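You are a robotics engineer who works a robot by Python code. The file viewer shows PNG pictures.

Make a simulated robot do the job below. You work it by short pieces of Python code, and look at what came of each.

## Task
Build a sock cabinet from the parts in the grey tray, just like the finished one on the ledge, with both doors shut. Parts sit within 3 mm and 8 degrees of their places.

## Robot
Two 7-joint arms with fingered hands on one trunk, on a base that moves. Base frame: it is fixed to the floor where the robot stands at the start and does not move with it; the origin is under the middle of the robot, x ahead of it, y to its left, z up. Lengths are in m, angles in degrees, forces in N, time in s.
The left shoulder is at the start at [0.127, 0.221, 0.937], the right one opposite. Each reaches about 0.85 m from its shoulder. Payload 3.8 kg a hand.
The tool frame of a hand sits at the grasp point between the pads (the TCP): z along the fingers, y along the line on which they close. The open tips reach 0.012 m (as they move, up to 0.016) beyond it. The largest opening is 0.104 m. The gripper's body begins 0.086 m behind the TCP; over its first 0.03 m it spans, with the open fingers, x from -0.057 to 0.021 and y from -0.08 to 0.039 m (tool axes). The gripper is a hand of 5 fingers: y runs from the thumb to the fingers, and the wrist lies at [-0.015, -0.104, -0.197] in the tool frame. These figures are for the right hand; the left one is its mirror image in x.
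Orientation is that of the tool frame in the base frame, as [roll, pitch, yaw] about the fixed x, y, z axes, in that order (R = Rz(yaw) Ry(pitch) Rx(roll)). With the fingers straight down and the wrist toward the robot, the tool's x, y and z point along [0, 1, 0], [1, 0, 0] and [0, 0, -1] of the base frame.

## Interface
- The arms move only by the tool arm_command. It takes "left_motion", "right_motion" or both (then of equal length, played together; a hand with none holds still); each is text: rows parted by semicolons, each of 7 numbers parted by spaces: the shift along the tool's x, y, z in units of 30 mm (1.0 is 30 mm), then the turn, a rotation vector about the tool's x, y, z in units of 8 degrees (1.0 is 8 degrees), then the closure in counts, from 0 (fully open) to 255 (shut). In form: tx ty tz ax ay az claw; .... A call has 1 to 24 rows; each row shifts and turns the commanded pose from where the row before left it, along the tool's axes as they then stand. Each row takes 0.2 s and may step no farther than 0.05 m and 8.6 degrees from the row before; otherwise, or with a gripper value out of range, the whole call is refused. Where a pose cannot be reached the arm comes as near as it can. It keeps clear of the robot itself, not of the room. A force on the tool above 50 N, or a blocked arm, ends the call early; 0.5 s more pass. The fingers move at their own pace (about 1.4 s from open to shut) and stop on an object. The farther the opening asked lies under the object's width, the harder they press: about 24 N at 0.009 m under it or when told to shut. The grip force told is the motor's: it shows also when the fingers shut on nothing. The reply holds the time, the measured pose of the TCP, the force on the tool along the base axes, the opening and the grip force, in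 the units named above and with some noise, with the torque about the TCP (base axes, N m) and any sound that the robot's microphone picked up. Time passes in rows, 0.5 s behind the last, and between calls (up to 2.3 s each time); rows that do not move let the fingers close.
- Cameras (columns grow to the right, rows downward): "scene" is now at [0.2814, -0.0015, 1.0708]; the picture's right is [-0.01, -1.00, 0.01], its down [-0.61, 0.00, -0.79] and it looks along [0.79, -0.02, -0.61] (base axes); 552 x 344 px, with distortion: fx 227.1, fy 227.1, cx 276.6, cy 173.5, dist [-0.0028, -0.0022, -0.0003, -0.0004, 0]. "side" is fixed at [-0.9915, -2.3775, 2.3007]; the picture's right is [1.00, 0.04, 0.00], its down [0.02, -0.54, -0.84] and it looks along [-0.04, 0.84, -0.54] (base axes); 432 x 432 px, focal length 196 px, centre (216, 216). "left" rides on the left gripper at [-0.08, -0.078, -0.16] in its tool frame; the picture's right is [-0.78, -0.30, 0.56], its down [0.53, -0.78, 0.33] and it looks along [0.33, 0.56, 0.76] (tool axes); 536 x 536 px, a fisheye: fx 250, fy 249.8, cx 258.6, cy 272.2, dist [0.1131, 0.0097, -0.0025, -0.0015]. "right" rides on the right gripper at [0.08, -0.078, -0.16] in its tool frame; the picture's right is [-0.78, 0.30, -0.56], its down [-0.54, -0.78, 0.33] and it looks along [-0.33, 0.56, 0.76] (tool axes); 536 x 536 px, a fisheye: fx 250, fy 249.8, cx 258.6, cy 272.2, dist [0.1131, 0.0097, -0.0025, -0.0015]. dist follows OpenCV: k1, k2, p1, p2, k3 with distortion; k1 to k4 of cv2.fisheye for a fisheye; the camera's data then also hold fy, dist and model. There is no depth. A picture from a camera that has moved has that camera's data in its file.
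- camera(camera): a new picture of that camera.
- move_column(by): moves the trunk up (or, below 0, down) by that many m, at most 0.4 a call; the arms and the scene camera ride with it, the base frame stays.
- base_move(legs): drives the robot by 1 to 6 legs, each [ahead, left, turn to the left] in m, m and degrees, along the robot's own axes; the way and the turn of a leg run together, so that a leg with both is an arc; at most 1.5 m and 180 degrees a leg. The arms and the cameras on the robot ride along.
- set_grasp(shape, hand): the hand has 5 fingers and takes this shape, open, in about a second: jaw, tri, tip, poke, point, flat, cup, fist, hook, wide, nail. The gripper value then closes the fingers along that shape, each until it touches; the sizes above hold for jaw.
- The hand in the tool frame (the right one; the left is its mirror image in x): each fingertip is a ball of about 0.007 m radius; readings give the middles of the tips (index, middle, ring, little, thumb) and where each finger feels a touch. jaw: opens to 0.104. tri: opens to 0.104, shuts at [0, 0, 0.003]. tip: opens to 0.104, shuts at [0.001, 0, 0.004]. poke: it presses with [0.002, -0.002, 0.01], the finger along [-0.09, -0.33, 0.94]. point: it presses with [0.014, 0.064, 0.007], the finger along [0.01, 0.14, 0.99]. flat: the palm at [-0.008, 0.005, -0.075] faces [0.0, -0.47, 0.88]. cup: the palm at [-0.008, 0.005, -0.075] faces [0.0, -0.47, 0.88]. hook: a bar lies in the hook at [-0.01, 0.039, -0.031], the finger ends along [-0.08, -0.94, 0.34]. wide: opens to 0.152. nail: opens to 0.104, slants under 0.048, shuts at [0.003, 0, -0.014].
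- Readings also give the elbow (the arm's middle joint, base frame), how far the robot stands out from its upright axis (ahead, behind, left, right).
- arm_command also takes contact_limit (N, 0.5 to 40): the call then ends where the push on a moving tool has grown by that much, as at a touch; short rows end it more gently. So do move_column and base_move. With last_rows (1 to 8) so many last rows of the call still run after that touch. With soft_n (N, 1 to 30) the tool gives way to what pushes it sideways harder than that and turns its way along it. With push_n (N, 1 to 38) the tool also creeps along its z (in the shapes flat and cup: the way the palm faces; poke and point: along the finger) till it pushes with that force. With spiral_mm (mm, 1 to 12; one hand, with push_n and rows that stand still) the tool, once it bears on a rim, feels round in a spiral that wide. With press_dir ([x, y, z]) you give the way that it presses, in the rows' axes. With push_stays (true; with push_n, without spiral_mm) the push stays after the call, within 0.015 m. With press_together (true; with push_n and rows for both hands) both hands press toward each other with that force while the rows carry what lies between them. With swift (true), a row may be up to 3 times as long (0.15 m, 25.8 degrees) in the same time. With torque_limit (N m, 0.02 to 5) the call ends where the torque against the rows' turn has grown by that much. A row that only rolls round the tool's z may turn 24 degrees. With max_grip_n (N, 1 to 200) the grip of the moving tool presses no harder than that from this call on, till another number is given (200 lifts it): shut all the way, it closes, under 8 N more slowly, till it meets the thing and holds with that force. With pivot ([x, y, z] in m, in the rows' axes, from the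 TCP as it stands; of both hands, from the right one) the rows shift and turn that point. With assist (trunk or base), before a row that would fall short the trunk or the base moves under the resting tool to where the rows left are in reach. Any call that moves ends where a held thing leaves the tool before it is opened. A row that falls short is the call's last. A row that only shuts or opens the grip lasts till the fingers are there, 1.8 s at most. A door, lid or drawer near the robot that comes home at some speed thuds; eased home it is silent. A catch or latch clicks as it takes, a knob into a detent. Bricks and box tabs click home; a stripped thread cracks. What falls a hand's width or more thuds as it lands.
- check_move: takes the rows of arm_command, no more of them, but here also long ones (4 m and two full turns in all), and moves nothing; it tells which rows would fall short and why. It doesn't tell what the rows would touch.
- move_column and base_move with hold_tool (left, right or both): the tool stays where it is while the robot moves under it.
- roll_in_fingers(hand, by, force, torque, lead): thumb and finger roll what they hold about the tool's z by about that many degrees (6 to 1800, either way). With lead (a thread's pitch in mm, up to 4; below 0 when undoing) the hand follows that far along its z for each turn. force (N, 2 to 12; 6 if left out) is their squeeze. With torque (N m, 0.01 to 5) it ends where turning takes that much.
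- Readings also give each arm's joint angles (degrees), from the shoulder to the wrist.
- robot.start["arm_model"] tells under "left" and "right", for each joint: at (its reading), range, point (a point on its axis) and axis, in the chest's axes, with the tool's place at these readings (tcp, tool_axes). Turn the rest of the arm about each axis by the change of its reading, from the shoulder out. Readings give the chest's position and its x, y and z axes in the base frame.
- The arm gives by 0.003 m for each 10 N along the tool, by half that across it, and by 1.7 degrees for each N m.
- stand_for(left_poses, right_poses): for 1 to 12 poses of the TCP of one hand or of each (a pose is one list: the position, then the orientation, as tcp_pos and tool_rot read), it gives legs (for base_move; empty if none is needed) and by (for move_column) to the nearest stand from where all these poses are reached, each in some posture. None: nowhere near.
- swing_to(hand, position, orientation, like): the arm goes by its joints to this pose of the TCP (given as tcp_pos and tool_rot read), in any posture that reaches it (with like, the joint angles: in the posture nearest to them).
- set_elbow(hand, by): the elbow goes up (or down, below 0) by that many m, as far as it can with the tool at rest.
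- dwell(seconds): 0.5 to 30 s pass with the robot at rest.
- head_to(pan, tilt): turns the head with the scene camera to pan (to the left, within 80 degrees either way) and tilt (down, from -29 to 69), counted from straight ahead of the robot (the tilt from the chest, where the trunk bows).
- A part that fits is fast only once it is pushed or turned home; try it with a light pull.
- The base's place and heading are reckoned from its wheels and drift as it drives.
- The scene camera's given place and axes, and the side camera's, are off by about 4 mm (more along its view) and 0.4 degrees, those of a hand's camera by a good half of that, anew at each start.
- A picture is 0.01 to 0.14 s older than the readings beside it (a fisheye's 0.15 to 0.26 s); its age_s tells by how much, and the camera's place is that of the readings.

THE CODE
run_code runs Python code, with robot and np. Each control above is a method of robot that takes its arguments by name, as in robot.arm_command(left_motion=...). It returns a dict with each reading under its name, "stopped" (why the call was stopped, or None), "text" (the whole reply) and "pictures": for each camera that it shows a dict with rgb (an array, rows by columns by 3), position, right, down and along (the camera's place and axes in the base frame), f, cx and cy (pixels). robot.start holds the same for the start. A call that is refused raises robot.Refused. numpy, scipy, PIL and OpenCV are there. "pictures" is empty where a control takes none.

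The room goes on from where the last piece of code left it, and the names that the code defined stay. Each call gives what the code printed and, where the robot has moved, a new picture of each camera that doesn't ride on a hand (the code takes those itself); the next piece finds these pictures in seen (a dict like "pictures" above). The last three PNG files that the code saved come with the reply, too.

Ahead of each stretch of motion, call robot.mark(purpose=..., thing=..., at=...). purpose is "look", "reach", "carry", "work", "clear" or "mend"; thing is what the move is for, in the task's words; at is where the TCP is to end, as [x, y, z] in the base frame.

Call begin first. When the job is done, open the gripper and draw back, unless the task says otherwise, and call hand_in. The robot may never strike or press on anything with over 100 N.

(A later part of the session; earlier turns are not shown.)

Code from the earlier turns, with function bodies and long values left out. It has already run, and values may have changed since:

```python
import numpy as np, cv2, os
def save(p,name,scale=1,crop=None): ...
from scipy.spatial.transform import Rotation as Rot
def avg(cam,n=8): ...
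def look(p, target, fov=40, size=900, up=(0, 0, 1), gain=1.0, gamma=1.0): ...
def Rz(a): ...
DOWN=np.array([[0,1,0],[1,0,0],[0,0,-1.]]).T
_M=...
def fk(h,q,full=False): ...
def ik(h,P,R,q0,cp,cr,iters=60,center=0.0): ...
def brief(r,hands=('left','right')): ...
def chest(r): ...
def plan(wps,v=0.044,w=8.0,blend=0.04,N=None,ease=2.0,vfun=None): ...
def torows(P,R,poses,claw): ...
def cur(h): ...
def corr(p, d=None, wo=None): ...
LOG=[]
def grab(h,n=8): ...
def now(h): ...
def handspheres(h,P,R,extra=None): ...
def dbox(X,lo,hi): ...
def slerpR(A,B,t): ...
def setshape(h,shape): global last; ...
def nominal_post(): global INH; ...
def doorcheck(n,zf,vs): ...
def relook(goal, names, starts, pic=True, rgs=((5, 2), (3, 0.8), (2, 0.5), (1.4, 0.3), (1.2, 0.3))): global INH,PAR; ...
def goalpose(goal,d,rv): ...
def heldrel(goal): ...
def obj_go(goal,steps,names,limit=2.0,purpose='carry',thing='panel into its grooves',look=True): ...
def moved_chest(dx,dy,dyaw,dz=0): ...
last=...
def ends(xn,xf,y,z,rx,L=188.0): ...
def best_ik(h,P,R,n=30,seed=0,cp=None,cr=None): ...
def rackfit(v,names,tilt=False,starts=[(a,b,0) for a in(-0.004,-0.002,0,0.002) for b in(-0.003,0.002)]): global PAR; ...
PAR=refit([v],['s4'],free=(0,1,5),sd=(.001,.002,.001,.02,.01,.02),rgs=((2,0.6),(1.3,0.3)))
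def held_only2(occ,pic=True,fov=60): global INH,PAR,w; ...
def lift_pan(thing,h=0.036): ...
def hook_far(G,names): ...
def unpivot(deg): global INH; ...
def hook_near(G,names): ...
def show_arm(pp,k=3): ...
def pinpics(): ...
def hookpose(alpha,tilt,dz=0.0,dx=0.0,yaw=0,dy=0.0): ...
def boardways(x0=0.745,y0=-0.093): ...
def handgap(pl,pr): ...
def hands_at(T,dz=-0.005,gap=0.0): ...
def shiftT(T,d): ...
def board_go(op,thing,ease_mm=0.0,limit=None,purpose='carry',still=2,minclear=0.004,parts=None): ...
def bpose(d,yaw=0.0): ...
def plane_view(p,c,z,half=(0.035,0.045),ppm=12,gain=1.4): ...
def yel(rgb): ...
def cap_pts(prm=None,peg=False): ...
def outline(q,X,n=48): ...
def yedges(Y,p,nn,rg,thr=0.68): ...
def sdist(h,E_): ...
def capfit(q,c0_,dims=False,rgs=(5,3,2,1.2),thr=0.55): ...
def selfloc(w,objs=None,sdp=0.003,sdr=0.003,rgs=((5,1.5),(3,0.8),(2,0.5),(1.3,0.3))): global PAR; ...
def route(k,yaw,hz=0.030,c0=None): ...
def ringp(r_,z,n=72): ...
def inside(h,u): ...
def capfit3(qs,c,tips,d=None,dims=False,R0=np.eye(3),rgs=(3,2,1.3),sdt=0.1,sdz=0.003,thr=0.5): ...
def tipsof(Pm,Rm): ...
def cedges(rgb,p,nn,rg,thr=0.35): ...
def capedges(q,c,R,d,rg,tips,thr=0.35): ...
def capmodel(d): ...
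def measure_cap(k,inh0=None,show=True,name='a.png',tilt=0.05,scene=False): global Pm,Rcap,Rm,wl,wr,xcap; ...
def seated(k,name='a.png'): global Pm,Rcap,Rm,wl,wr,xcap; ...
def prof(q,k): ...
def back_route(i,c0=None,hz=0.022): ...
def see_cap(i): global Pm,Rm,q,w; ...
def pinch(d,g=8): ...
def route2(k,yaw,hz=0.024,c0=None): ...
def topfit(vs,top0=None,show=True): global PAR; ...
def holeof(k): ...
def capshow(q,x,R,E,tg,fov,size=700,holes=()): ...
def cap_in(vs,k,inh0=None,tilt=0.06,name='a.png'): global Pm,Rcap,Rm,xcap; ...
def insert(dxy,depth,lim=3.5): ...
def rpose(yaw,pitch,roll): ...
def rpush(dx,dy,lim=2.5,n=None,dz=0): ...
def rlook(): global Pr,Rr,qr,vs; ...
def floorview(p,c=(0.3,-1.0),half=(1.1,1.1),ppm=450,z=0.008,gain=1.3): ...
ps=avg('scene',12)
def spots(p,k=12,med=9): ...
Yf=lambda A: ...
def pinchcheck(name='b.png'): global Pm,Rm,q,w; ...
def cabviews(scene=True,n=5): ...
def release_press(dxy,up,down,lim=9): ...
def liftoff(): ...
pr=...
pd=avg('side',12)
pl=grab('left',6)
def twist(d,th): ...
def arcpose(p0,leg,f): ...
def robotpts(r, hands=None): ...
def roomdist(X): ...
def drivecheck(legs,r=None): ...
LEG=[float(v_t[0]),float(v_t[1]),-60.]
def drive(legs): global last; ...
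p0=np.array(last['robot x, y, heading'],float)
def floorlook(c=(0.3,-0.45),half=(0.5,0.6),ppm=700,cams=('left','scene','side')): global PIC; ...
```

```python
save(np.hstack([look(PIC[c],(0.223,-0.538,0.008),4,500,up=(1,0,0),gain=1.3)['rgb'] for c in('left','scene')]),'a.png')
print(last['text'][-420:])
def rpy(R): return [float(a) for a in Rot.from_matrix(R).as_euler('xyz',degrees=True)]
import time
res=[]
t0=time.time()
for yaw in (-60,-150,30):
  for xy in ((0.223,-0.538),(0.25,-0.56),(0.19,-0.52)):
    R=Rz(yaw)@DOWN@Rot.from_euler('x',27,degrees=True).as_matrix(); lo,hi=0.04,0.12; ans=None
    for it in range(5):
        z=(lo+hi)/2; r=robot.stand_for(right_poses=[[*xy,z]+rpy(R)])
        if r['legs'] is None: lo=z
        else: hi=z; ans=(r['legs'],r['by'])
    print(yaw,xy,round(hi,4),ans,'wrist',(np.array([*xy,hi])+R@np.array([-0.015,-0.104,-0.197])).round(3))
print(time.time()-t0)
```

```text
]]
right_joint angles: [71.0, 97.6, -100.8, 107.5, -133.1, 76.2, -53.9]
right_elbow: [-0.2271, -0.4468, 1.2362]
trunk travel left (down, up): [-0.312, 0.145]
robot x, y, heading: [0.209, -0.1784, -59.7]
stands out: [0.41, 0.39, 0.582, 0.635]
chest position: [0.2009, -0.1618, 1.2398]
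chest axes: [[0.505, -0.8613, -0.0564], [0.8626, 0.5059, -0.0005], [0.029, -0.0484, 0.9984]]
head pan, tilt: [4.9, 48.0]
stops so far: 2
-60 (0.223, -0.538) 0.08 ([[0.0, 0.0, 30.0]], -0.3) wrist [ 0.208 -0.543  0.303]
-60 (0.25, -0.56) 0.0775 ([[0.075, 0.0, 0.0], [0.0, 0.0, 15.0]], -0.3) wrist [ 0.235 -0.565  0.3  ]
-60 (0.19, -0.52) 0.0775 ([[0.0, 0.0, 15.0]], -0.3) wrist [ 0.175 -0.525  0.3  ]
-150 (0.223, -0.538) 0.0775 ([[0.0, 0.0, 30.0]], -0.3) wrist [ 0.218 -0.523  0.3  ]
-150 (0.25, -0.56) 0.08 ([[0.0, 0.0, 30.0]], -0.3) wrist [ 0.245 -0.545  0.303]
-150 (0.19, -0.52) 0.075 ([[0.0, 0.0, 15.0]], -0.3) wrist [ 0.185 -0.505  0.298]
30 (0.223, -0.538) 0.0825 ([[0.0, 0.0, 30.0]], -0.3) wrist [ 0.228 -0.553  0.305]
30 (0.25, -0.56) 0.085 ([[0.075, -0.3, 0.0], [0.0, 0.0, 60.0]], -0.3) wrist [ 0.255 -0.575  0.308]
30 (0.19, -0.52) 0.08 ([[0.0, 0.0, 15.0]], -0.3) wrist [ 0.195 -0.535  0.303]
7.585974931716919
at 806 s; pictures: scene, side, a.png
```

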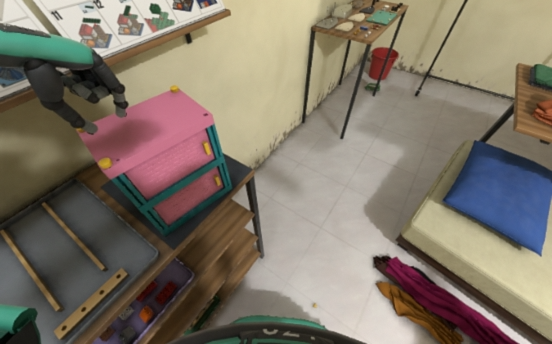

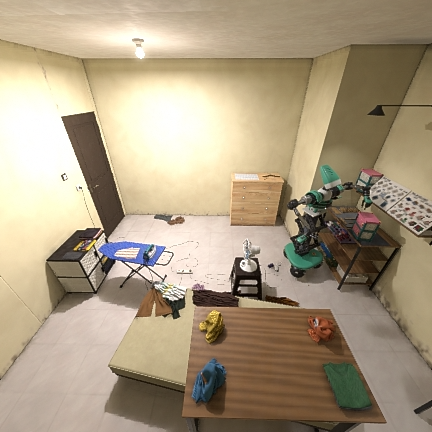

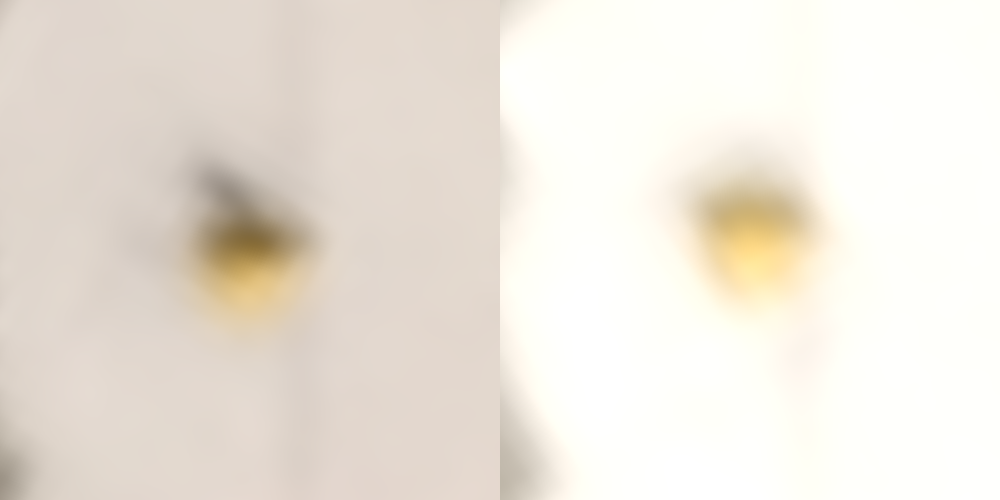

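```python
print(_M['left'][5].tolist())
FT=np.array([0,0.88,0.47]); FT/=np.linalg.norm(FT); NT=np.array([0,-FT[2],FT[1]])
def flatR(h,al,pitch=0):
    s=1 if h=='right' else -1; a=np.radians(al); f=np.array([0,s*np.sin(a),-np.cos(a)]); n=np.array([0,s*np.cos(a),np.sin(a)]); x=np.cross(f,n)
    return Rot.from_euler('y',-pitch,degrees=True).as_matrix()@np.stack([x,f,n],1)@np.stack([[1,0,0],FT,NT],1).T
TIPF={'right':np.array([-0.003,0.106,-0.019]),'left':np.array([0.003,0.106,-0.019])}
def flatpose(h,tip,al,pitch=0,stand=None):
    R=flatR(h,al,pitch); P=np.array(tip,float)*[1,-1 if h=='right' else 1,1]-R@TIPF[h]
    if stand is not None: Rw=Rz(stand[2]); P=Rw@P+[stand[0],stand[1],0]; R=Rw@R
    return P,R
def chestat(tr):
    # tr: travel above the lowest
    pit=np.interp(tr,[0,0.05,0.18,0.313,0.456],[29.3,24.5,13,3.3,-3]); a=np.radians(pit)
    return np.array([-0.032+0.3*np.sin(a),0,0.6295+tr+0.3*np.cos(a)]),Rot.from_euler('y',a).as_matrix()
print(chestat(0.05)[0],chestat(0.313)[0])
for h in('right','left'):
    for seed in ([30,5,0,40,90,0,0],[30,5,0,40,-90,0,0],[30,10,-40,40,-40,0,0],[30,10,-40,40,130,0,0]):
        out=[]; q=np.array(seed,float)
        for tr,tip in((0.313,(0.30,0.07,0.52)),(0,(0.30,0.07,0.21)),(0,(0.28,0.04,0.05)),(0,(0.275,0.016,0.013))):
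            q,e,m,pts=ik(h,*flatpose(h,tip,8),q,*chestat(tr),iters=100); out.append('%s e%.3f'%(q.round(0),e))
        print(h,seed,*out,'wrist',pts[5].round(3),sep=' | ')
```

```text
[[-66.0, 170.0], [-23.0, 147.0], [-147.0, 147.0], [2.0, 144.0], [-164.0, 164.0], [-115.0, 115.0], [-172.0, 172.0]]
[0.0924 0.     0.9525] [-0.0147  0.      1.242 ]
right | [30, 5, 0, 40, 90, 0, 0] | [ -6. -13.   6.  73.  23. -69.  73.] e0.000 | [ -8. -16.   2. 104.  22. -73.  72.] e0.000 | [ 13. -13.   6.  53.  32. -45.  56.] e0.000 | [ 29. -12.   9.  21.  42. -31.  42.] e0.000 | wrist | [ 0.263 -0.111  0.272]
right | [30, 5, 0, 40, -90, 0, 0] | [   2.   18.  -35.   73. -127.   51.  -82.] e0.000 | [   2.   26.  -30.  104. -140.   52.  -71.] e0.000 | [  19.    9.  -38.   53. -121.   30. -100.] e0.000 | [  30.   -4.  -33.   21. -102.   25. -130.] e0.000 | wrist | [ 0.263 -0.111  0.272]
right | [30, 10, -40, 40, -40, 0, 0] | [  11.   26.  -53.   73. -117.   42.  -74.] e0.000 | [  14.   38.  -47.  104. -137.   43.  -57.] e0.000 | [  27.   16.  -59.   53. -110.   22.  -91.] e0.000 | [  33.   -2.  -50.   21.  -86.   22. -130.] e0.000 | wrist | [ 0.263 -0.111  0.272]
right | [30, 10, -40, 40, 130, 0, 0] | [  59.   23. -134.   73.  164.   -4.   67.] e0.000 | [  89.   32. -142.  104.  163.   18.   64.] e0.000 | [  51.   18. -110.   53.  140.   -2.   64.] e0.000 | [ 39.   1. -84.  21. 137. -16.  42.] e0.000 | wrist | [ 0.263 -0.111  0.272]
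left | [30, 5, 0, 40, 90, 0, 0] | [ -6. -13.   7.  73.  22. -69.  72.] e0.000 | [ -8. -16.   2. 104.  22. -73.  71.] e0.000 | [ 13. -13.   6.  53.  32. -45.  56.] e0.000 | [ 29. -12.  10.  21.  42. -31.  42.] e0.000 | wrist | [0.263 0.111 0.272]
left | [30, 5, 0, 40, -90, 0, 0] | [   2.   18.  -35.   73. -127.   51.  -82.] e0.000 | [   2.   26.  -30.  104. -140.   52.  -71.] e0.000 | [  19.    9.  -38.   53. -121.   30. -100.] e0.000 | [  31.   -4.  -33.   21. -102.   25. -130.] e0.000 | wrist | [0.263 0.111 0.272]
left | [30, 10, -40, 40, -40, 0, 0] | [  11.   26.  -53.   73. -117.   42.  -74.] e0.000 | [  14.   38.  -47.  104. -137.   43.  -57.] e0.000 | [  27.   16.  -59.   53. -110.   22.  -91.] e0.000 | [  33.   -2.  -50.   21.  -86.   22. -130.] e0.000 | wrist | [0.263 0.111 0.272]
left | [30, 10, -40, 40, 130, 0, 0] | [  59.   23. -134.   73.  164.   -4.   67.] e0.000 | [  89.   32. -142.  104.  163.   18.   64.] e0.000 | [  51.   18. -110.   53.  140.   -2.   64.] e0.000 | [ 39.   1. -84.  21. 137. -17.  42.] e0.000 | wrist | [0.263 0.111 0.272]
at 806 s; pictures: none, as the robot has not moved
```

```python
st=np.array(last['robot x, y, heading'],float)
def pair(tip,al,pitch=0,stand=None):
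    return [flatpose(h,tip,al,pitch,st if stand is None else stand) for h in('left','right')]
t0=time.time()
for x,gap,al in ((0.275,0.05,8),(0.30,0.05,8),(0.325,0.05,8),(0.30,0.016,8),(0.30,0.016,18),(0.275,0.016,18)):
    lo,hi=0.0,0.16; ans=None
    for it in range(5):
        z=(lo+hi)/2; L,Rr_=pair((x,gap,z),al); r=robot.stand_for(left_poses=[list(map(float,L[0]))+rpy(L[1])],right_poses=[list(map(float,Rr_[0]))+rpy(Rr_[1])])
        if r['legs'] is None: lo=z
        else: hi=z; ans=(r['legs'],r['by'])
    q,e,m,pts=ik('right',*flatpose('right',(x,gap,hi),al),[30,-4,-33,30,-102,25,-130],*chestat(0.012),iters=100)
    print(x,gap,al,round(hi,4),ans,q.round(0),round(e,4))
print(time.time()-t0)
```

```text
0.275 0.05 8 0.075 ([[-0.075, 0.0, 0.0]], -0.3) [  17.   13.  -41.   58. -121.   31.  -96.] 0.0
0.3 0.05 8 0.085 ([[-0.075, 0.0, 0.0]], -0.3) [  19.   14.  -41.   60. -123.   33.  -93.] 0.0
0.325 0.05 8 0.095 ([[-0.075, 0.0, 0.0]], -0.3) [  22.   14.  -41.   61. -124.   36.  -90.] 0.0
0.3 0.016 8 0.09 ([[-0.075, 0.0, 0.0]], -0.3) [  20.   10.  -42.   59. -129.   33.  -87.] 0.0
0.3 0.016 18 0.105 ([[-0.075, 0.0, 0.0]], -0.3) [  18.   13.  -37.   60. -107.   38. -109.] 0.0
0.275 0.016 18 0.095 ([[-0.075, 0.0, 0.0]], -0.3) [  15.   12.  -36.   58. -105.   36. -114.] 0.0
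6.3162970542907715
at 806 s; pictures: scene, side
```

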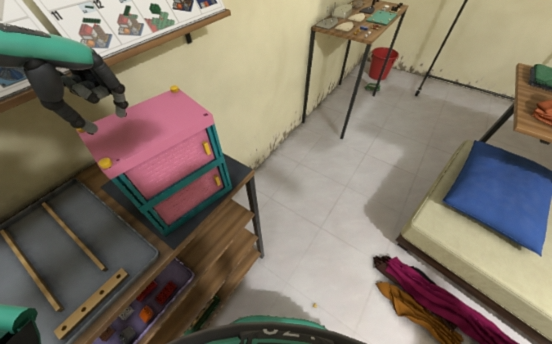

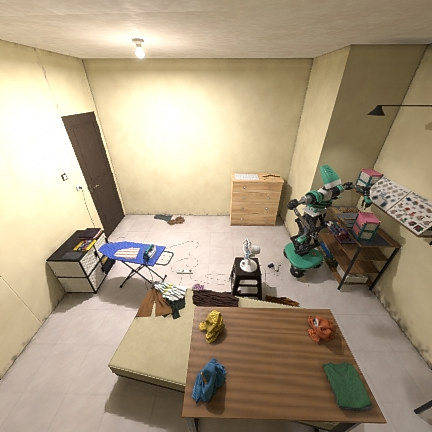

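```python
cp,cr_=chest(last); sh=cp+cr_@np.array([0.0396,-0.2211,0]); print('shoulder',sh)
Rw=Rz(st[2]); out=Rw@np.array([0.10,-0.12,0]); R=Rw@flatR('right',0); W=np.array([-0.015,-0.104,-0.197])
cr=now('right')
for dist in (0.56,0.58,0.59,0.60,0.61,0.615,0.62,0.625,0.63):
    wr_=sh+out+[0,0,-np.sqrt(dist**2-out@out)]; P=wr_-R@W
    r=robot.stand_for(right_poses=[list(map(float,P))+rpy(R)])
    pp=plan([cr,(P+[0,0,0.2],R),(P,R)],v=0.1,w=15,ease=0)
    t=robot.check_move(right_motion=';'.join(torows(*cr,pp,0)))['text'].split('\nright fingertips')[0]
    print(dist,r['legs'],r['by'],'|',t[:330].replace('\n',' / '))
```

```text
shoulder [ 0.0302 -0.3078  1.2377]
0.56 [] -0.1 | every row is in reach
0.58 [] -0.1 | every row is in reach
0.59 [] -0.1 | every row is in reach
0.6 [] -0.1 | every row is in reach
0.61 [] -0.1 | every row is in reach
0.615 [] -0.2 | every row is in reach
0.62 [] -0.2 | every row is in reach
0.625 [] -0.2 | every row is in reach
0.63 [] -0.2 | right hand would fall short: row 7 (row 7: the arm is stretched; short by 0.004 m and 0.0 degrees; the last pose is in reach with the trunk moved by -0.05 m; with assist the robot looks for a place from which the rows are in reach)
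at 806 s; pictures: scene, side
```

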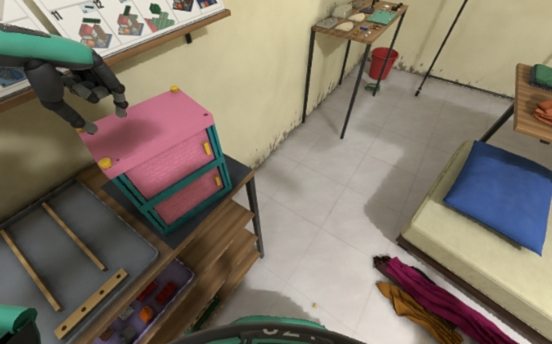

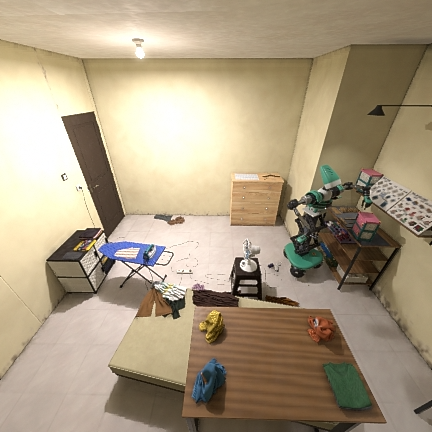

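```python
FLATX=np.array([[0.003,0.106,-0.019,0.012],[0.025,0.10,-0.022,0.012],[0.0,0.07,-0.04,0.015],[0.03,0.07,-0.04,0.02],[-0.04,0.0,-0.07,0.015]])
def jointpath(h,q0,q1,stand,tr=None,n=25,show=True):
    cp,cr_=chestat(tr if tr is not None else -last['trunk travel left (down, up)'][0]); worst={}; Rw=Rz(stand[2]); T=[]
    for f in np.linspace(0,1,n):
        q=np.array(q0)*(1-f)+np.array(q1)*f; p,r_,pts,_=fk(h,q,True); p=cr_@p+cp; r_=cr_@r_; pts=pts@cr_.T+cp; T.append(p)
        A,ra=handspheres(h,p,r_,FLATX); X=np.vstack([A,np.linspace(pts[3],pts[5],8),np.linspace(pts[1],pts[3],5)[2:]]); rad=np.r_[ra,[0.06,0.05,0.04,0.035,0.032,0.032,0.035,0.04],[0.06]*3]
        d=roomdist(X@Rw.T+[stand[0],stand[1],0]); d['lift']=dbox(X,[-0.35,-0.13,0],[0.15,0.13,cp[2]-0.1]); d['shell']=dbox(X,[-0.3,-0.28,0],[0.215,0.28,0.29])
        for k,g in d.items():
            g=g-rad; j=g.argmin()
            if k not in worst or g[j]<worst[k][0]: worst[k]=(g[j],round(f,2),j)
    T=np.array(T); u=T[-1]-T[0]; u/=np.linalg.norm(u); dev=np.linalg.norm(np.cross(T-T[0],u),axis=1).max()
    print(h,'dev %.2f'%dev,', '.join('%s %.0f (f %.2f, s%d)'%(k,v[0]*1000,v[1],v[2]) for k,v in sorted(worst.items(),key=lambda t:t[1][0])[:4]))
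ST2=np.array([0.223,-0.208,-90.0]); RT=(0.31,0.09,0.56)
qR,e,m,_=ik('right',*flatpose('right',RT,8),[2,18,-35,73,-127,51,-82],*chestat(0.312),iters=100); print(qR.round(0),e)
qL,e,m,_=ik('left',*flatpose('left',RT,8),qR+[0,0,0,0,180,-2*qR[5],180],*chestat(0.312),iters=100); print(qL.round(0),e)
jointpath('right',last['right_joint angles'],qR,st)
for s_ in (ST2,ST2+[0,0.05,0],st): jointpath('left',last['left_joint angles'],qL,s_)
```

```text
[   0.   23.  -33.   84. -127.   57.  -77.] 7.570076379859958e-07
[  0.  23. -33.  84.  53. -57. 103.] 1.4622727607420795e-06
right dev 0.10 lift 81 (f 1.00, s26), fan 158 (f 0.00, s14), shell 274 (f 1.00, s14), table 282 (f 1.00, s17)
left dev 0.13 cab -60 (f 0.67, s18), ledge 79 (f 0.33, s18), lift 81 (f 1.00, s26), table 83 (f 1.00, s18)
left dev 0.13 cab -60 (f 0.67, s18), ledge 78 (f 0.33, s18), lift 81 (f 1.00, s26), poster 82 (f 0.46, s18)
left dev 0.13 cab -52 (f 0.62, s0), table -20 (f 0.71, s16), poster 76 (f 0.46, s18), ledge 79 (f 0.42, s18)
at 806 s; pictures: none, as the robot has not moved
```

```python
def bodypose(h):
    x,y,hd=last['robot x, y, heading']; P,R=cur(h); return Rz(hd).T@(P-[x,y,0]),Rz(hd).T@R
def toworld(PR,stand=None):
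    s=last['robot x, y, heading'] if stand is None else stand; Rw=Rz(s[2]); return Rw@PR[0]+[s[0],s[1],0],Rw@PR[1]
def qcheck(h,qs,stand,tr,show=True):
    cp,cr_=chestat(tr); worst={}; Rw=Rz(stand[2])
    for i,q in enumerate(qs):
        p,r_,pts,_=fk(h,q,True); p=cr_@p+cp; r_=cr_@r_; pts=pts@cr_.T+cp
        A,ra=handspheres(h,p,r_,FLATX); X=np.vstack([A,np.linspace(pts[3],pts[5],8),np.linspace(pts[1],pts[3],5)[2:]]); rad=np.r_[ra,[0.06,0.05,0.04,0.035,0.032,0.032,0.035,0.04],[0.06]*3]
        d=roomdist(X@Rw.T+[stand[0],stand[1],0]); d['lift']=dbox(X,[-0.35,-0.13,0],[0.15,0.13,cp[2]-0.1]); d['shell']=dbox(X,[-0.3,-0.28,0],[0.215,0.28,0.29])
        for k,g in d.items():
            g=g-rad; j=g.argmin()
            if k not in worst or g[j]<worst[k][0]: worst[k]=(g[j],i,j)
    if show: print(h,', '.join('%s %.0f (row %d, s%d)'%(k,v[0]*1000,v[1],v[2]) for k,v in sorted(worst.items(),key=lambda t:t[1][0])[:4]))
def simbody(h,pp,q0,tr):
    q=np.array(q0,float); out=[]; E=0
    for P,R in pp: q,e,m,pts=ik(h,P,R,q,*chestat(tr),iters=30); out.append(q.copy()); E=max(E,e)
    print('  end q',q.round(0),'err %.4f'%E,'elbow',pts[3].round(2)); return out
b0=bodypose('left'); print(b0[0]); bt=flatpose('left',RT,8)
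for via in ((0.40,0.10,1.08),(0.38,0.02,1.05)):
    pp=plan([b0,(np.array(via),slerpR(b0[1],bt[1],0.3)),(np.array([0.34,0.08,0.8]),slerpR(b0[1],bt[1],0.8)),bt],v=0.045,w=8,blend=0.08); qs=simbody('left',pp,last['left_joint angles'],0.312); print(len(pp))
    for s_ in (st,ST2,ST2+[0,0.05,0]): qcheck('left',qs,s_,0.312); jointpath('left',qs[-1],qL,s_)
```

```text
[0.3528 0.2894 1.1496]
  end q [ 42.  40. -98.  84.  83. -24. 123.] err 0.0000 elbow [0.17 0.39 1.05]
19
left cab -12 (row 5, s16), table 22 (row 17, s0), poster 77 (row 12, s18), ledge 79 (row 11, s18)
left dev 0.06 table 24 (f 1.00, s11), cab 25 (f 1.00, s11), lift 81 (f 1.00, s26), ledge 162 (f 0.00, s18)
left cab -60 (row 16, s18), ledge 82 (row 0, s18), poster 89 (row 0, s18), lift 102 (row 18, s4)
left dev 0.06 cab -60 (f 0.00, s18), lift 81 (f 1.00, s26), table 83 (f 1.00, s18), ledge 190 (f 0.00, s18)
left cab -60 (row 16, s18), ledge 80 (row 0, s18), poster 87 (row 0, s18), lift 102 (row 18, s4)
left dev 0.06 cab -53 (f 0.00, s18), lift 81 (f 1.00, s26), table 83 (f 1.00, s18), ledge 188 (f 0.00, s18)
  end q [ 41.  40. -97.  84.  82. -25. 123.] err 0.0000 elbow [0.17 0.39 1.05]
20
left cab -2 (row 13, s22), table 22 (row 18, s0), poster 75 (row 13, s18), ledge 83 (row 12, s18)
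left dev 0.06 table 24 (f 1.00, s11), cab 25 (f 1.00, s11), lift 81 (f 1.00, s26), ledge 164 (f 0.00, s18)
left cab -60 (row 17, s18), ledge 82 (row 0, s18), poster 89 (row 0, s18), table 101 (row 19, s22)
left dev 0.06 cab -60 (f 0.00, s18), lift 81 (f 1.00, s26), table 83 (f 1.00, s18), ledge 190 (f 0.00, s18)
left cab -60 (row 17, s18), ledge 80 (row 0, s18), poster 87 (row 0, s18), table 101 (row 19, s22)
left dev 0.06 cab -52 (f 0.00, s18), lift 81 (f 1.00, s26), table 83 (f 1.00, s18), ledge 188 (f 0.00, s18)
at 806 s; pictures: none, as the robot has not moved
```

```python
def pathclear(h,qs,stand,tr):
    cp,cr_=chestat(tr); Rw=Rz(stand[2]); XX=[];T=[]
    for q in qs:
        p,r_,pts,_=fk(h,q,True); p=cr_@p+cp; r_=cr_@r_; pts=pts@cr_.T+cp; T.append(p)
        A,ra=handspheres(h,p,r_,FLATX); XX.append(np.vstack([A,np.linspace(pts[3],pts[5],8),np.linspace(pts[1],pts[3],5)[2:]]))
    rad=np.tile(np.r_[ra,[0.06,0.05,0.04,0.035,0.032,0.032,0.035,0.04],[0.06]*3],len(qs)); X=np.vstack(XX)
    d=roomdist(X@Rw.T+[stand[0],stand[1],0]); d['lift']=dbox(X,[-0.35,-0.13,0],[0.15,0.13,cp[2]-0.1]); d['chest']=dbox(X,[-0.15,-0.15,1.0],[0.16,0.15,1.55])
    return min((g-rad).min() for g in d.values()),np.array(T)
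from scipy.optimize import minimize
q0=np.array(last['left_joint angles'],float); lim=_M['left'][5]
def cost(qv,stand):
    a=np.linspace(q0,qv,9); b=np.linspace(qv,qL,11); c,T=pathclear('left',np.vstack([a[1:],b[1:]]),stand,0.312)
    return -min(c,0.07)*3000+0.25*(np.abs(qv-q0).max()+np.abs(qL-qv).max())+0.02*(np.abs(qv-q0).sum()+np.abs(qL-qv).sum())+10*np.maximum(0,np.maximum(lim[:,0]+8-qv,qv-lim[:,1]+8)).sum()
rng=np.random.default_rng(0); t0=time.time()
cands=[(q0+qL)/2+rng.normal(0,[35,30,30,20,20,15,25]) for _ in range(250)]; cs=[cost(c,ST2) for c in cands]; best=cands[int(np.argmin(cs))]; bc=min(cs); print(best.round(0),bc,time.time()-t0)
for sg in (12,6,3):
    for _ in range(110):
        c=best+rng.normal(0,sg,7); x=cost(c,ST2)
        if x<bc: best,bc=c,x
print(best.round(0),bc,time.time()-t0); qV=best
jointpath('left',q0,qV,ST2); jointpath('left',qV,qL,ST2)
p,r_,pts,_=fk('left',qV,True); cp,cr_=chestat(0.312); print('via tcp',cr_@p+cp,'elbow',cr_@pts[3]+cp)
```

```text
[ 77.  14. -68. 114.  66. -67.  75.] -28.41014597310129 2.465885639190674
[ 67.  10. -40. 107.  46. -57.  64.] -36.592959014451196 5.411816835403442
left dev 0.07 cab 27 (f 0.83, s18), lift 57 (f 1.00, s26), ledge 81 (f 0.00, s18), poster 88 (f 0.00, s18)
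left dev 0.13 cab 28 (f 0.92, s18), lift 55 (f 0.12, s26), table 83 (f 1.00, s18), poster 273 (f 0.25, s26)
via tcp [ 0.4741 -0.1605  1.3203] elbow [0.2956 0.2554 1.1298]
at 806 s; pictures: none, as the robot has not moved
```

```python
def readyq(h,tip,seed,q3):
    q=np.array(seed,float)
    for k in range(12):
        q[2]+=np.clip(q3-q[2],-10,10); q,e,m,_=ik(h,*flatpose(h,tip,8),q,*chestat(0.312),iters=60)
    return q
RT=(0.30,0.075,0.55)
qL=readyq('left',RT,qL,-18); qR=readyq('right',RT,qR,-18); print(qL.round(0),qR.round(0))
res={}
for name,stand in (('here',st),('ST2',ST2),('back',np.array([0.18,-0.13,-85.]))):
    cands=[(q0+qL)/2+rng.normal(0,[45,35,35,20,25,20,25]) for _ in range(400)]; cs=[cost(c,stand) for c in cands]; o=np.argsort(cs)[:2]; out=[]
    for k in o:
        best,bc=cands[k],cs[k]
        for sg in (12,6,3):
            for _ in range(90):
                c=best+rng.normal(0,sg,7); x=cost(c,stand)
                if x<bc: best,bc=c,x
        out.append((bc,best))
    bc,best=min(out,key=lambda t:t[0]); res[name]=best; p,r_,pts,_=fk('left',best,True); print(name,best.round(0),round(bc),'via tcp',(cr_@p+cp).round(2),'elbow',(cr_@pts[3]+cp).round(2))
    jointpath('left',q0,best,stand); jointpath('left',best,qL,stand)
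```

```text
[ -7.   9. -18.  82.  41. -64.  93.] [  -7.    9.  -18.   82. -139.   64.  -87.]
here [ 40.  43. -58. 128.  56. -27.  50.] -51 via tcp [ 0.35 -0.1   1.07] elbow [0.17 0.4  1.06]
left dev 0.07 cab 32 (f 0.38, s16), poster 74 (f 0.71, s18), ledge 79 (f 0.62, s18), model 100 (f 0.29, s18)
left dev 0.11 cab 34 (f 0.71, s0), table 36 (f 0.92, s0), lift 47 (f 1.00, s22), ledge 142 (f 0.00, s18)
ST2 [ 70.  15. -34.  83.  92. -71.  15.] -38 via tcp [ 0.5  -0.08  1.25] elbow [0.3  0.28 1.15]
left dev 0.05 cab 33 (f 0.88, s18), lift 73 (f 1.00, s26), ledge 81 (f 0.00, s18), poster 88 (f 0.00, s18)
left dev 0.11 cab 29 (f 0.17, s18), lift 47 (f 1.00, s22), table 104 (f 0.92, s18), poster 259 (f 0.08, s27)
back [ 70.  26. -64.  90.  93. -70.  78.] -42 via tcp [ 0.45 -0.09  1.06] elbow [0.28 0.33 1.14]
left dev 0.05 cab 30 (f 0.92, s18), lift 92 (f 1.00, s26), ledge 112 (f 0.00, s18), poster 122 (f 0.04, s18)
left dev 0.07 cab 31 (f 0.08, s18), lift 47 (f 1.00, s22), table 127 (f 0.75, s18), poster 252 (f 0.04, s27)
at 806 s; pictures: none, as the robot has not moved
```

```python
def pathclear(h,qs,stand,tr):
    cp,cr_=chestat(tr); Rw=Rz(stand[2]); XX=[];T=[]
    for q in qs:
        p,r_,pts,_=fk(h,q,True); p=cr_@p+cp; r_=cr_@r_; pts=pts@cr_.T+cp; T.append(p)
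        A,ra=handspheres(h,p,r_,FLATX); XX.append(np.vstack([A,np.linspace(pts[3],pts[5],8),np.linspace(pts[1],pts[3],5)[2:]]))
    rad=np.tile(np.r_[ra,[0.06,0.05,0.04,0.035,0.032,0.032,0.035,0.04],[0.06]*3],len(qs)); X=np.vstack(XX)
    d=roomdist(X@Rw.T+[stand[0],stand[1],0]); d['lift']=dbox(X,[-0.35,-0.13,0],[0.15,0.13,cp[2]-0.1])+0.05; d['chest']=dbox(X,[-0.15,-0.13,1.0],[0.14,0.13,1.55])+0.06
    return min((g-rad).min() for g in d.values()),np.array(T)
for name,stand in (('ST2',ST2),('back',np.array([0.18,-0.13,-85.]))):
    cands=[(q0+qL)/2+rng.normal(0,[45,35,35,20,25,20,25]) for _ in range(500)]; cs=[cost(c,stand) for c in cands]; o=np.argsort(cs)[:3]; out=[]
    for k in o:
        best,bc=cands[k],cs[k]
        for sg in (12,6,3):
            for _ in range(80):
                c=best+rng.normal(0,sg,7); x=cost(c,stand)
                if x<bc: best,bc=c,x
        out.append((bc,best))
    bc,best=min(out,key=lambda t:t[0]); res[name]=best; p,r_,pts,_=fk('left',best,True); print(name,best.round(0),round(bc),'via tcp',(cr_@p+cp).round(2),'elbow',(cr_@pts[3]+cp).round(2))
    jointpath('left',q0,best,stand); jointpath('left',best,qL,stand)
```

```text
ST2 [ 80.   7. -65.  89.  65. -65.  43.] -156 via tcp [ 0.45 -0.21  1.14] elbow [0.31 0.23 1.18]
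left dev 0.09 lift 60 (f 1.00, s26), cab 70 (f 0.79, s18), ledge 81 (f 0.00, s18), poster 88 (f 0.00, s18)
left dev 0.09 lift 40 (f 0.33, s26), cab 70 (f 0.25, s18), table 106 (f 1.00, s18), shell 262 (f 1.00, s13)
back [ 76.  15. -39.  90.  45. -61.  52.] -159 via tcp [ 0.6  -0.07  1.32] elbow [0.31 0.28 1.17]
left dev 0.06 cab 70 (f 0.79, s18), lift 77 (f 1.00, s26), ledge 112 (f 0.00, s18), poster 122 (f 0.00, s18)
left dev 0.12 lift 47 (f 1.00, s22), cab 71 (f 0.17, s18), table 134 (f 0.83, s18), shell 262 (f 1.00, s13)
at 806 s; pictures: none, as the robot has not moved
```

```python
def armsph(h,q,tr):
    cp,cr_=chestat(tr); p,r_,pts,_=fk(h,np.array(q,float),True); p=cr_@p+cp; r_=cr_@r_; pts=pts@cr_.T+cp
    A,ra=handspheres(h,p,r_,FLATX); return np.vstack([A,np.linspace(pts[3],pts[5],8),np.linspace(pts[1],pts[3],5)[2:]]),np.r_[ra,[0.06,0.05,0.04,0.035,0.032,0.032,0.035,0.04],[0.06]*3]
qV=res['ST2']; XR,rR=armsph('right',qR,0.312); dm=[]
for q in np.vstack([np.linspace(q0,qV,12),np.linspace(qV,qL,16)]):
    XL,rL=armsph('left',q,0.312); dm.append((np.linalg.norm(XL[:,None]-XR[None],axis=2)-rL[:,None]-rR[None]).min())
print((np.array(dm)*1000).round(0))
def swing(h,q,tr=None):
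    global last
    cp,cr_=chest(last); p,r_=fk(h,np.array(q,float)); P,R=cr_@p+cp,cr_@r_
    last=robot.swing_to(hand=h,position=[float(a) for a in P],orientation=rpy(R),like=[float(a) for a in q]); LOG.append({k:v for k,v in last.items() if k!='pictures'}); brief(last,[h])
jointpath('right',last['right_joint angles'],qR,st)
robot.mark(purpose='mend',thing='dropped cap',at=[0.223,-0.538,0.02])
setshape('right','flat'); swing('right',qR); print(last['right_fingertips'])
d=Rz(st[2])[:2,:2].T@(ST2[:2]-st[:2]); v_t=twist(d,ST2[2]-st[2]); LEG=[v_t[0],v_t[1],ST2[2]-st[2]]; print(LEG); drivecheck([LEG])
```

```text
[504. 499. 491. 481. 468. 452. 434. 416. 399. 378. 362. 345. 345. 335. 319. 301. 276. 243. 209. 175. 144. 119. 107. 115.  88.  86.  98. 112.]
right dev 0.13 lift 47 (f 1.00, s22), fan 158 (f 0.00, s14), shell 262 (f 1.00, s13), table 269 (f 0.92, s17)
t=810.6 stopped=None
R pos [0.3433, -0.4485, 0.6432] rot [-110.1, -0.1, -59.4] F [0.4, 0.0, -0.2] T [-0.01, -0.01, 0.01] w 0.0 gf 0.2 q [-5.7, 12.0, -21.6, 82.5, -136.8, 62.0, -84.1] elbow [-0.0211, -0.3201, 0.9501]
stops so far: 2
[[0.0118, 0.0927, -0.021], [-0.0109, 0.1059, -0.0197], [-0.033, 0.0982, -0.0233], [-0.0547, 0.0763, -0.0362], [0.0398, 0.0564, -0.0474]]
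[np.float64(0.032608763040601285), np.float64(0.005845437250995105), np.float64(-30.299999999999997)]
after leg [  0.223  -0.208 -90.   ] wheels [[0.44, -0.33], [0.01, -0.33], [0.22, 0.04]]
   cab 55 [0.21, -0.18, -64.75] 14
   table 64 [0.22, -0.19, -69.8] 58
   ledge 66 [0.22, -0.21, -90.0] 28
   poster 73 [0.22, -0.21, -90.0] 28
   model 84 [0.22, -0.19, -69.8] 28
at 811 s; pictures: scene, side
```

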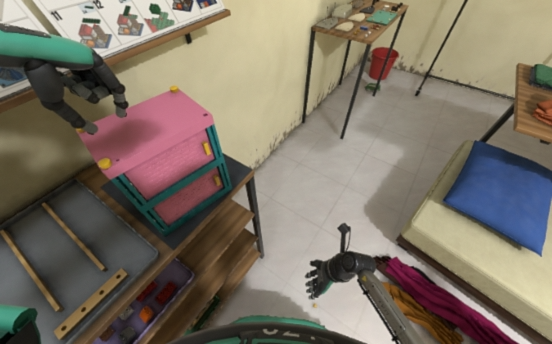

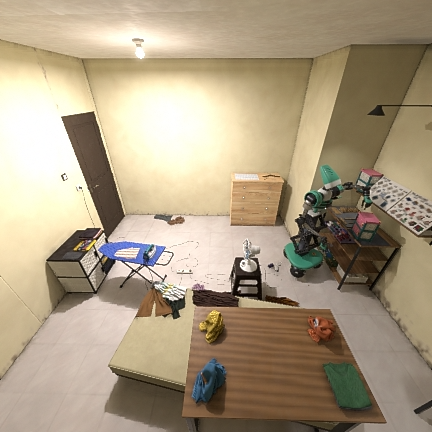

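```python
drive([LEG]); st=np.array(last['robot x, y, heading'],float)
q0=np.array(last['left_joint angles'],float); qL=np.array(last['right_joint angles'],float)*[1,1,1,1,1,-1,1]+[0,0,0,0,180,0,180]; print(qL)
jointpath('left',q0,qV,st); jointpath('left',qV,qL,st)
floorlook(c=(0.35,-0.5),half=(0.35,0.4),ppm=1000,cams=('right','scene'))
```

```text
None [0.2202, -0.2036, -90.5] ['stops so far: 2']
[ -5.6  12.1 -21.7  82.5  43.2 -61.9  95.9]
left dev 0.09 lift 60 (f 1.00, s26), cab 72 (f 0.75, s18), ledge 83 (f 0.00, s18), poster 91 (f 0.00, s18)
left dev 0.09 lift 42 (f 0.29, s26), cab 72 (f 0.29, s18), table 100 (f 1.00, s18), shell 262 (f 1.00, s13)
at 813 s; pictures: scene, side, a.png, b.png
```

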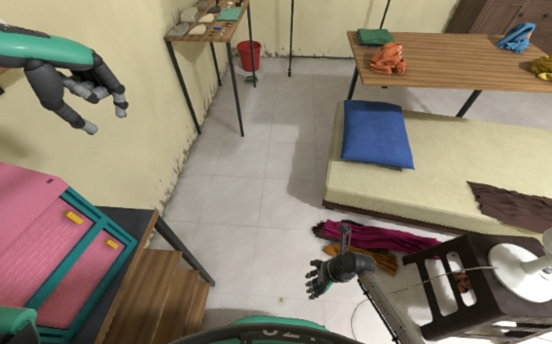

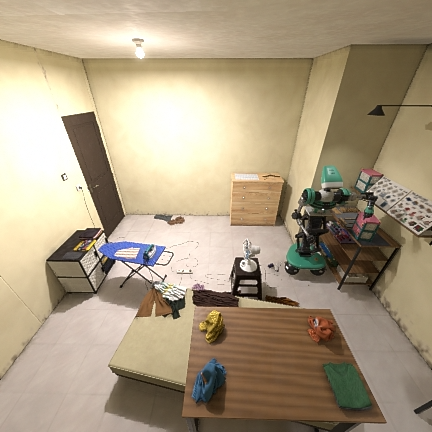

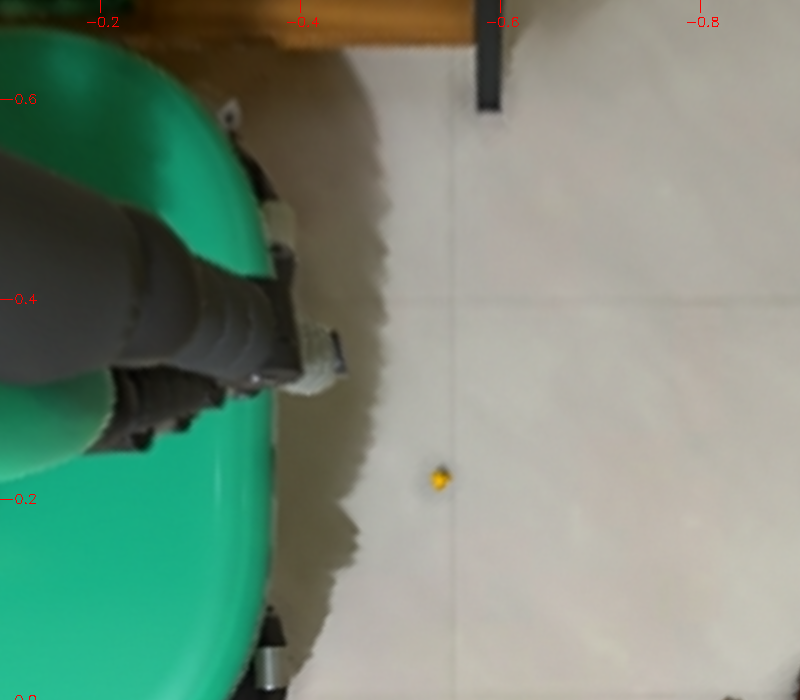

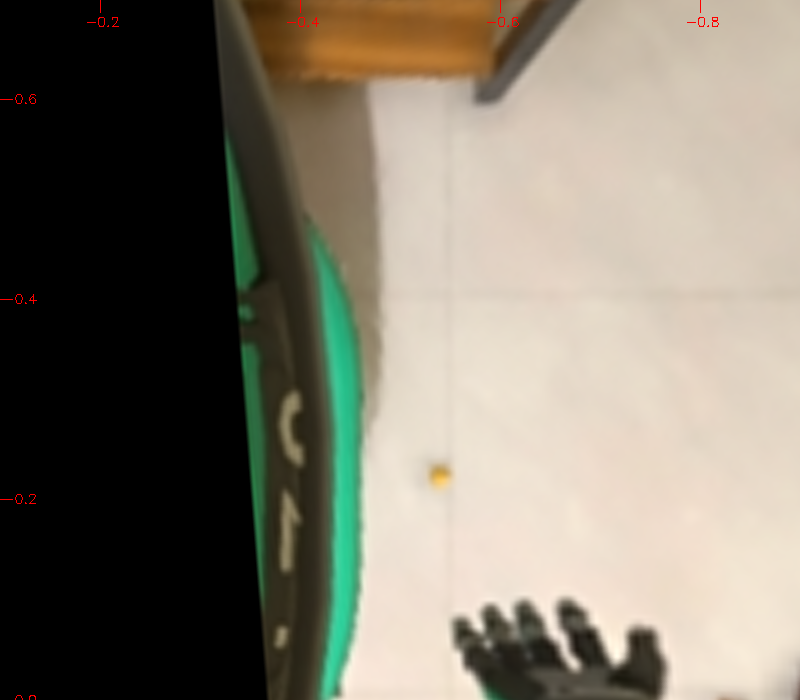

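```python
setshape('left','flat'); swing('left',qV)
if not last['stopped'] and np.abs(np.array(last['left_joint angles'])-qV).max()<8:
    jointpath('left',last['left_joint angles'],qL,st); swing('left',qL)
print(last['left_fingertips'])
```

```text
t=817.1 stopped=None
L pos [0.0088, -0.6559, 1.1431] rot [172.3, 22.7, -43.0] F [0.1, 0.1, -0.1] T [-0.01, 0.0, -0.04] w 0.0 gf 0.1 q [80.7, 6.9, -65.0, 89.0, 65.7, -64.6, 43.4] elbow [0.4515, -0.5232, 1.1843]
stops so far: 2
left dev 0.09 lift 42 (f 0.29, s26), cab 71 (f 0.29, s18), table 100 (f 1.00, s18), shell 262 (f 1.00, s13)
t=820.4 stopped=None
L pos [0.2408, -0.5099, 0.6408] rot [-110.2, 0.2, 89.7] F [-0.7, 0.8, 0.1] T [-0.01, -0.01, 0.02] w 0.0 gf 0.1 q [-5.5, 11.4, -21.1, 82.0, 42.9, -62.1, 95.3] elbow [0.4893, -0.2131, 0.9476]
stops so far: 2
[[-0.0107, 0.0952, -0.0237], [0.01, 0.1059, -0.0186], [0.0321, 0.0971, -0.0241], [0.055, 0.0745, -0.0359], [-0.0405, 0.0565, -0.0477]]
at 820 s; pictures: scene, side
```

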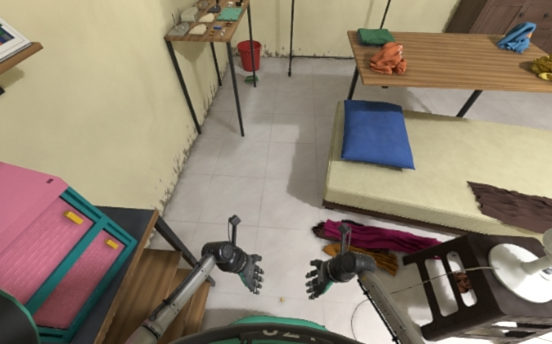

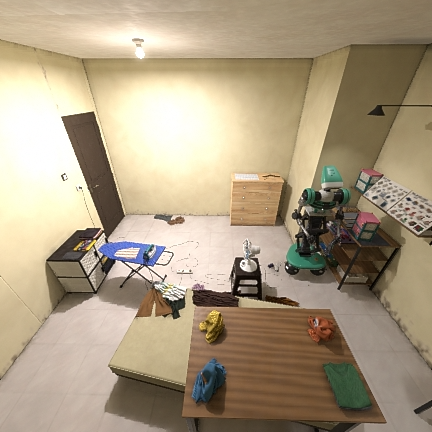

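```python
bl=bodypose('left'); q=np.array(last['left_joint angles'],float); tr0=-last['trunk travel left (down, up)'][0]; qs=[]
for tr in np.linspace(tr0,0,8):
    q,e,m,pts=ik('left',bl[0]+[0,0,tr-tr0],bl[1],q,*chestat(tr),iters=40); print(round(tr,2),q.round(0),pts[3].round(3),end=' '); qcheck('left',[q],st,tr)
def column(by,**kw):
    global last
    last=robot.move_column(by=float(by),**kw); LOG.append({k:v for k,v in last.items() if k!='pictures'}); brief(last); print(last['trunk travel left (down, up)'],last['chest position'],last['chest axes'],last['stands out'])
column(-0.2)
```

```text
0.31 [ -5.  11. -21.  81.  43. -62.  95.] [0.009 0.269 0.95 ] left lift 54 (row 0, s22), cab 92 (row 0, s18), table 101 (row 0, s18), shell 261 (row 0, s13)
0.27 [ -5.  12. -21.  85.  42. -62.  96.] [0.01  0.272 0.903] left lift 55 (row 0, s22), table 68 (row 0, s18), cab 89 (row 0, s18), shell 218 (row 0, s14)
0.22 [ -5.  13. -20.  89.  41. -62.  96.] [0.01  0.275 0.857] left table 45 (row 0, s18), lift 57 (row 0, s22), cab 86 (row 0, s18), shell 175 (row 0, s14)
0.18 [ -5.  13. -20.  92.  41. -62.  97.] [0.01  0.278 0.81 ] left table 39 (row 0, s18), lift 58 (row 0, s22), cab 84 (row 0, s18), shell 135 (row 0, s14)
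0.13 [ -5.  14. -19.  97.  39. -62.  98.] [0.01  0.281 0.764] left table 36 (row 0, s18), lift 59 (row 0, s22), cab 85 (row 0, s18), shell 97 (row 0, s14)
0.09 [ -6.  14. -19. 101.  38. -62.  98.] [0.01  0.284 0.717] left table 33 (row 0, s18), lift 61 (row 0, s22), shell 66 (row 0, s14), cab 84 (row 0, s27)
0.04 [ -6.  15. -19. 105.  37. -62.  99.] [0.01  0.287 0.67 ] left table 30 (row 0, s18), shell 49 (row 0, s16), lift 62 (row 0, s22), cab 91 (row 0, s26)
0.0 [ -6.  15. -18. 110.  36. -63. 100.] [0.01  0.29  0.623] left table 27 (row 0, s18), shell 41 (row 0, s16), lift 63 (row 0, s22), cab 97 (row 0, s26)
t=823.4 stopped=None
L pos [0.2412, -0.5113, 0.4433] rot [-110.3, 0.2, 89.5] F [0.6, -0.3, 0.4] T [-0.01, 0.01, -0.01] w 0.0 gf 0.1 q [-7.7, 4.9, -12.2, 97.6, 33.8, -67.5, 90.8] elbow [0.4591, -0.1999, 0.739]
R pos [0.1969, -0.5085, 0.4443] rot [-110.4, -0.2, -90.3] F [-0.7, 1.1, -0.3] T [-0.01, 0.03, -0.02] w 0.0 gf 0.0 q [9.7, 35.6, -46.3, 98.1, -130.3, 46.3, -61.4] elbow [-0.1538, -0.2827, 0.7666]
stops so far: 2
[-0.112, 0.345] [0.2202, -0.2618, 1.0276] [[-0.0048, -0.9528, -0.3037], [1.0, -0.0051, 0.0], [-0.0015, -0.3037, 0.9528]] [0.358, 0.38, 0.354, 0.453]
at 823 s; pictures: scene, side
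```

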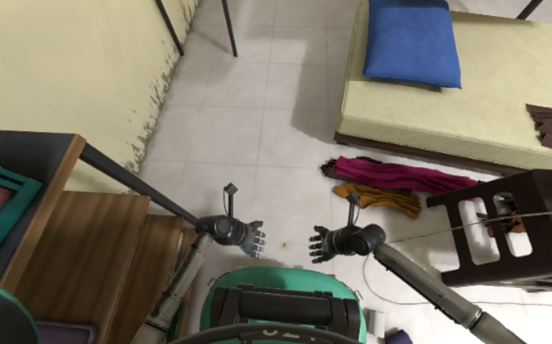

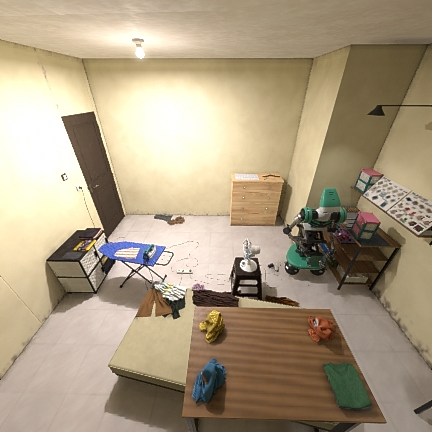

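```python
column(-0.112)
cp,cr_=chest(last); st=np.array(last['robot x, y, heading'],float); Rw=Rz(st[2]); cb_=Rw.T@(cp-[st[0],st[1],0]); crb=Rw.T@cr_; print(cb_,np.degrees(np.arcsin(-crb[2,0])),'shoulder',cb_+crb@np.array([0.0396,0.2211,0]))
floorlook(c=(0.22,-0.53),half=(0.12,0.16),ppm=2500,cams=('right','left','scene'))
```

```text
t=825.0 stopped=None
L pos [0.2408, -0.509, 0.3638] rot [-110.5, 0.3, 89.5] F [0.1, 0.4, 0.2] T [0.0, 0.01, 0.0] w 0.0 gf 0.1 q [-7.6, 5.3, -11.9, 107.4, 31.7, -68.2, 91.6] elbow [0.4618, -0.201, 0.6557]
R pos [0.1973, -0.5087, 0.3663] rot [-110.2, -0.4, -90.0] F [-0.3, -0.2, 0.3] T [-0.01, -0.03, 0.01] w 0.0 gf 0.1 q [10.3, 38.7, -43.3, 107.8, -135.8, 46.8, -57.7] elbow [-0.1656, -0.2892, 0.6759]
left hand out of reach, approached as far as the arm can: row 1 (row 1: the arm would meet the robot's body; short by 0.032 m and 0.0 degrees)
stops so far: 2
[-0.032, 0.424] [0.2202, -0.304, 0.9305] [[-0.0046, -0.8936, -0.4489], [1.0, -0.0051, 0.0], [-0.0023, -0.4489, 0.8936]] [0.359, 0.38, 0.354, 0.467]
[0.1006 0.0009 0.9305] 26.672666591322717 shoulder [0.1352 0.2221 0.9127]
at 825 s; pictures: scene, side, a.png, b.png, c.png
```

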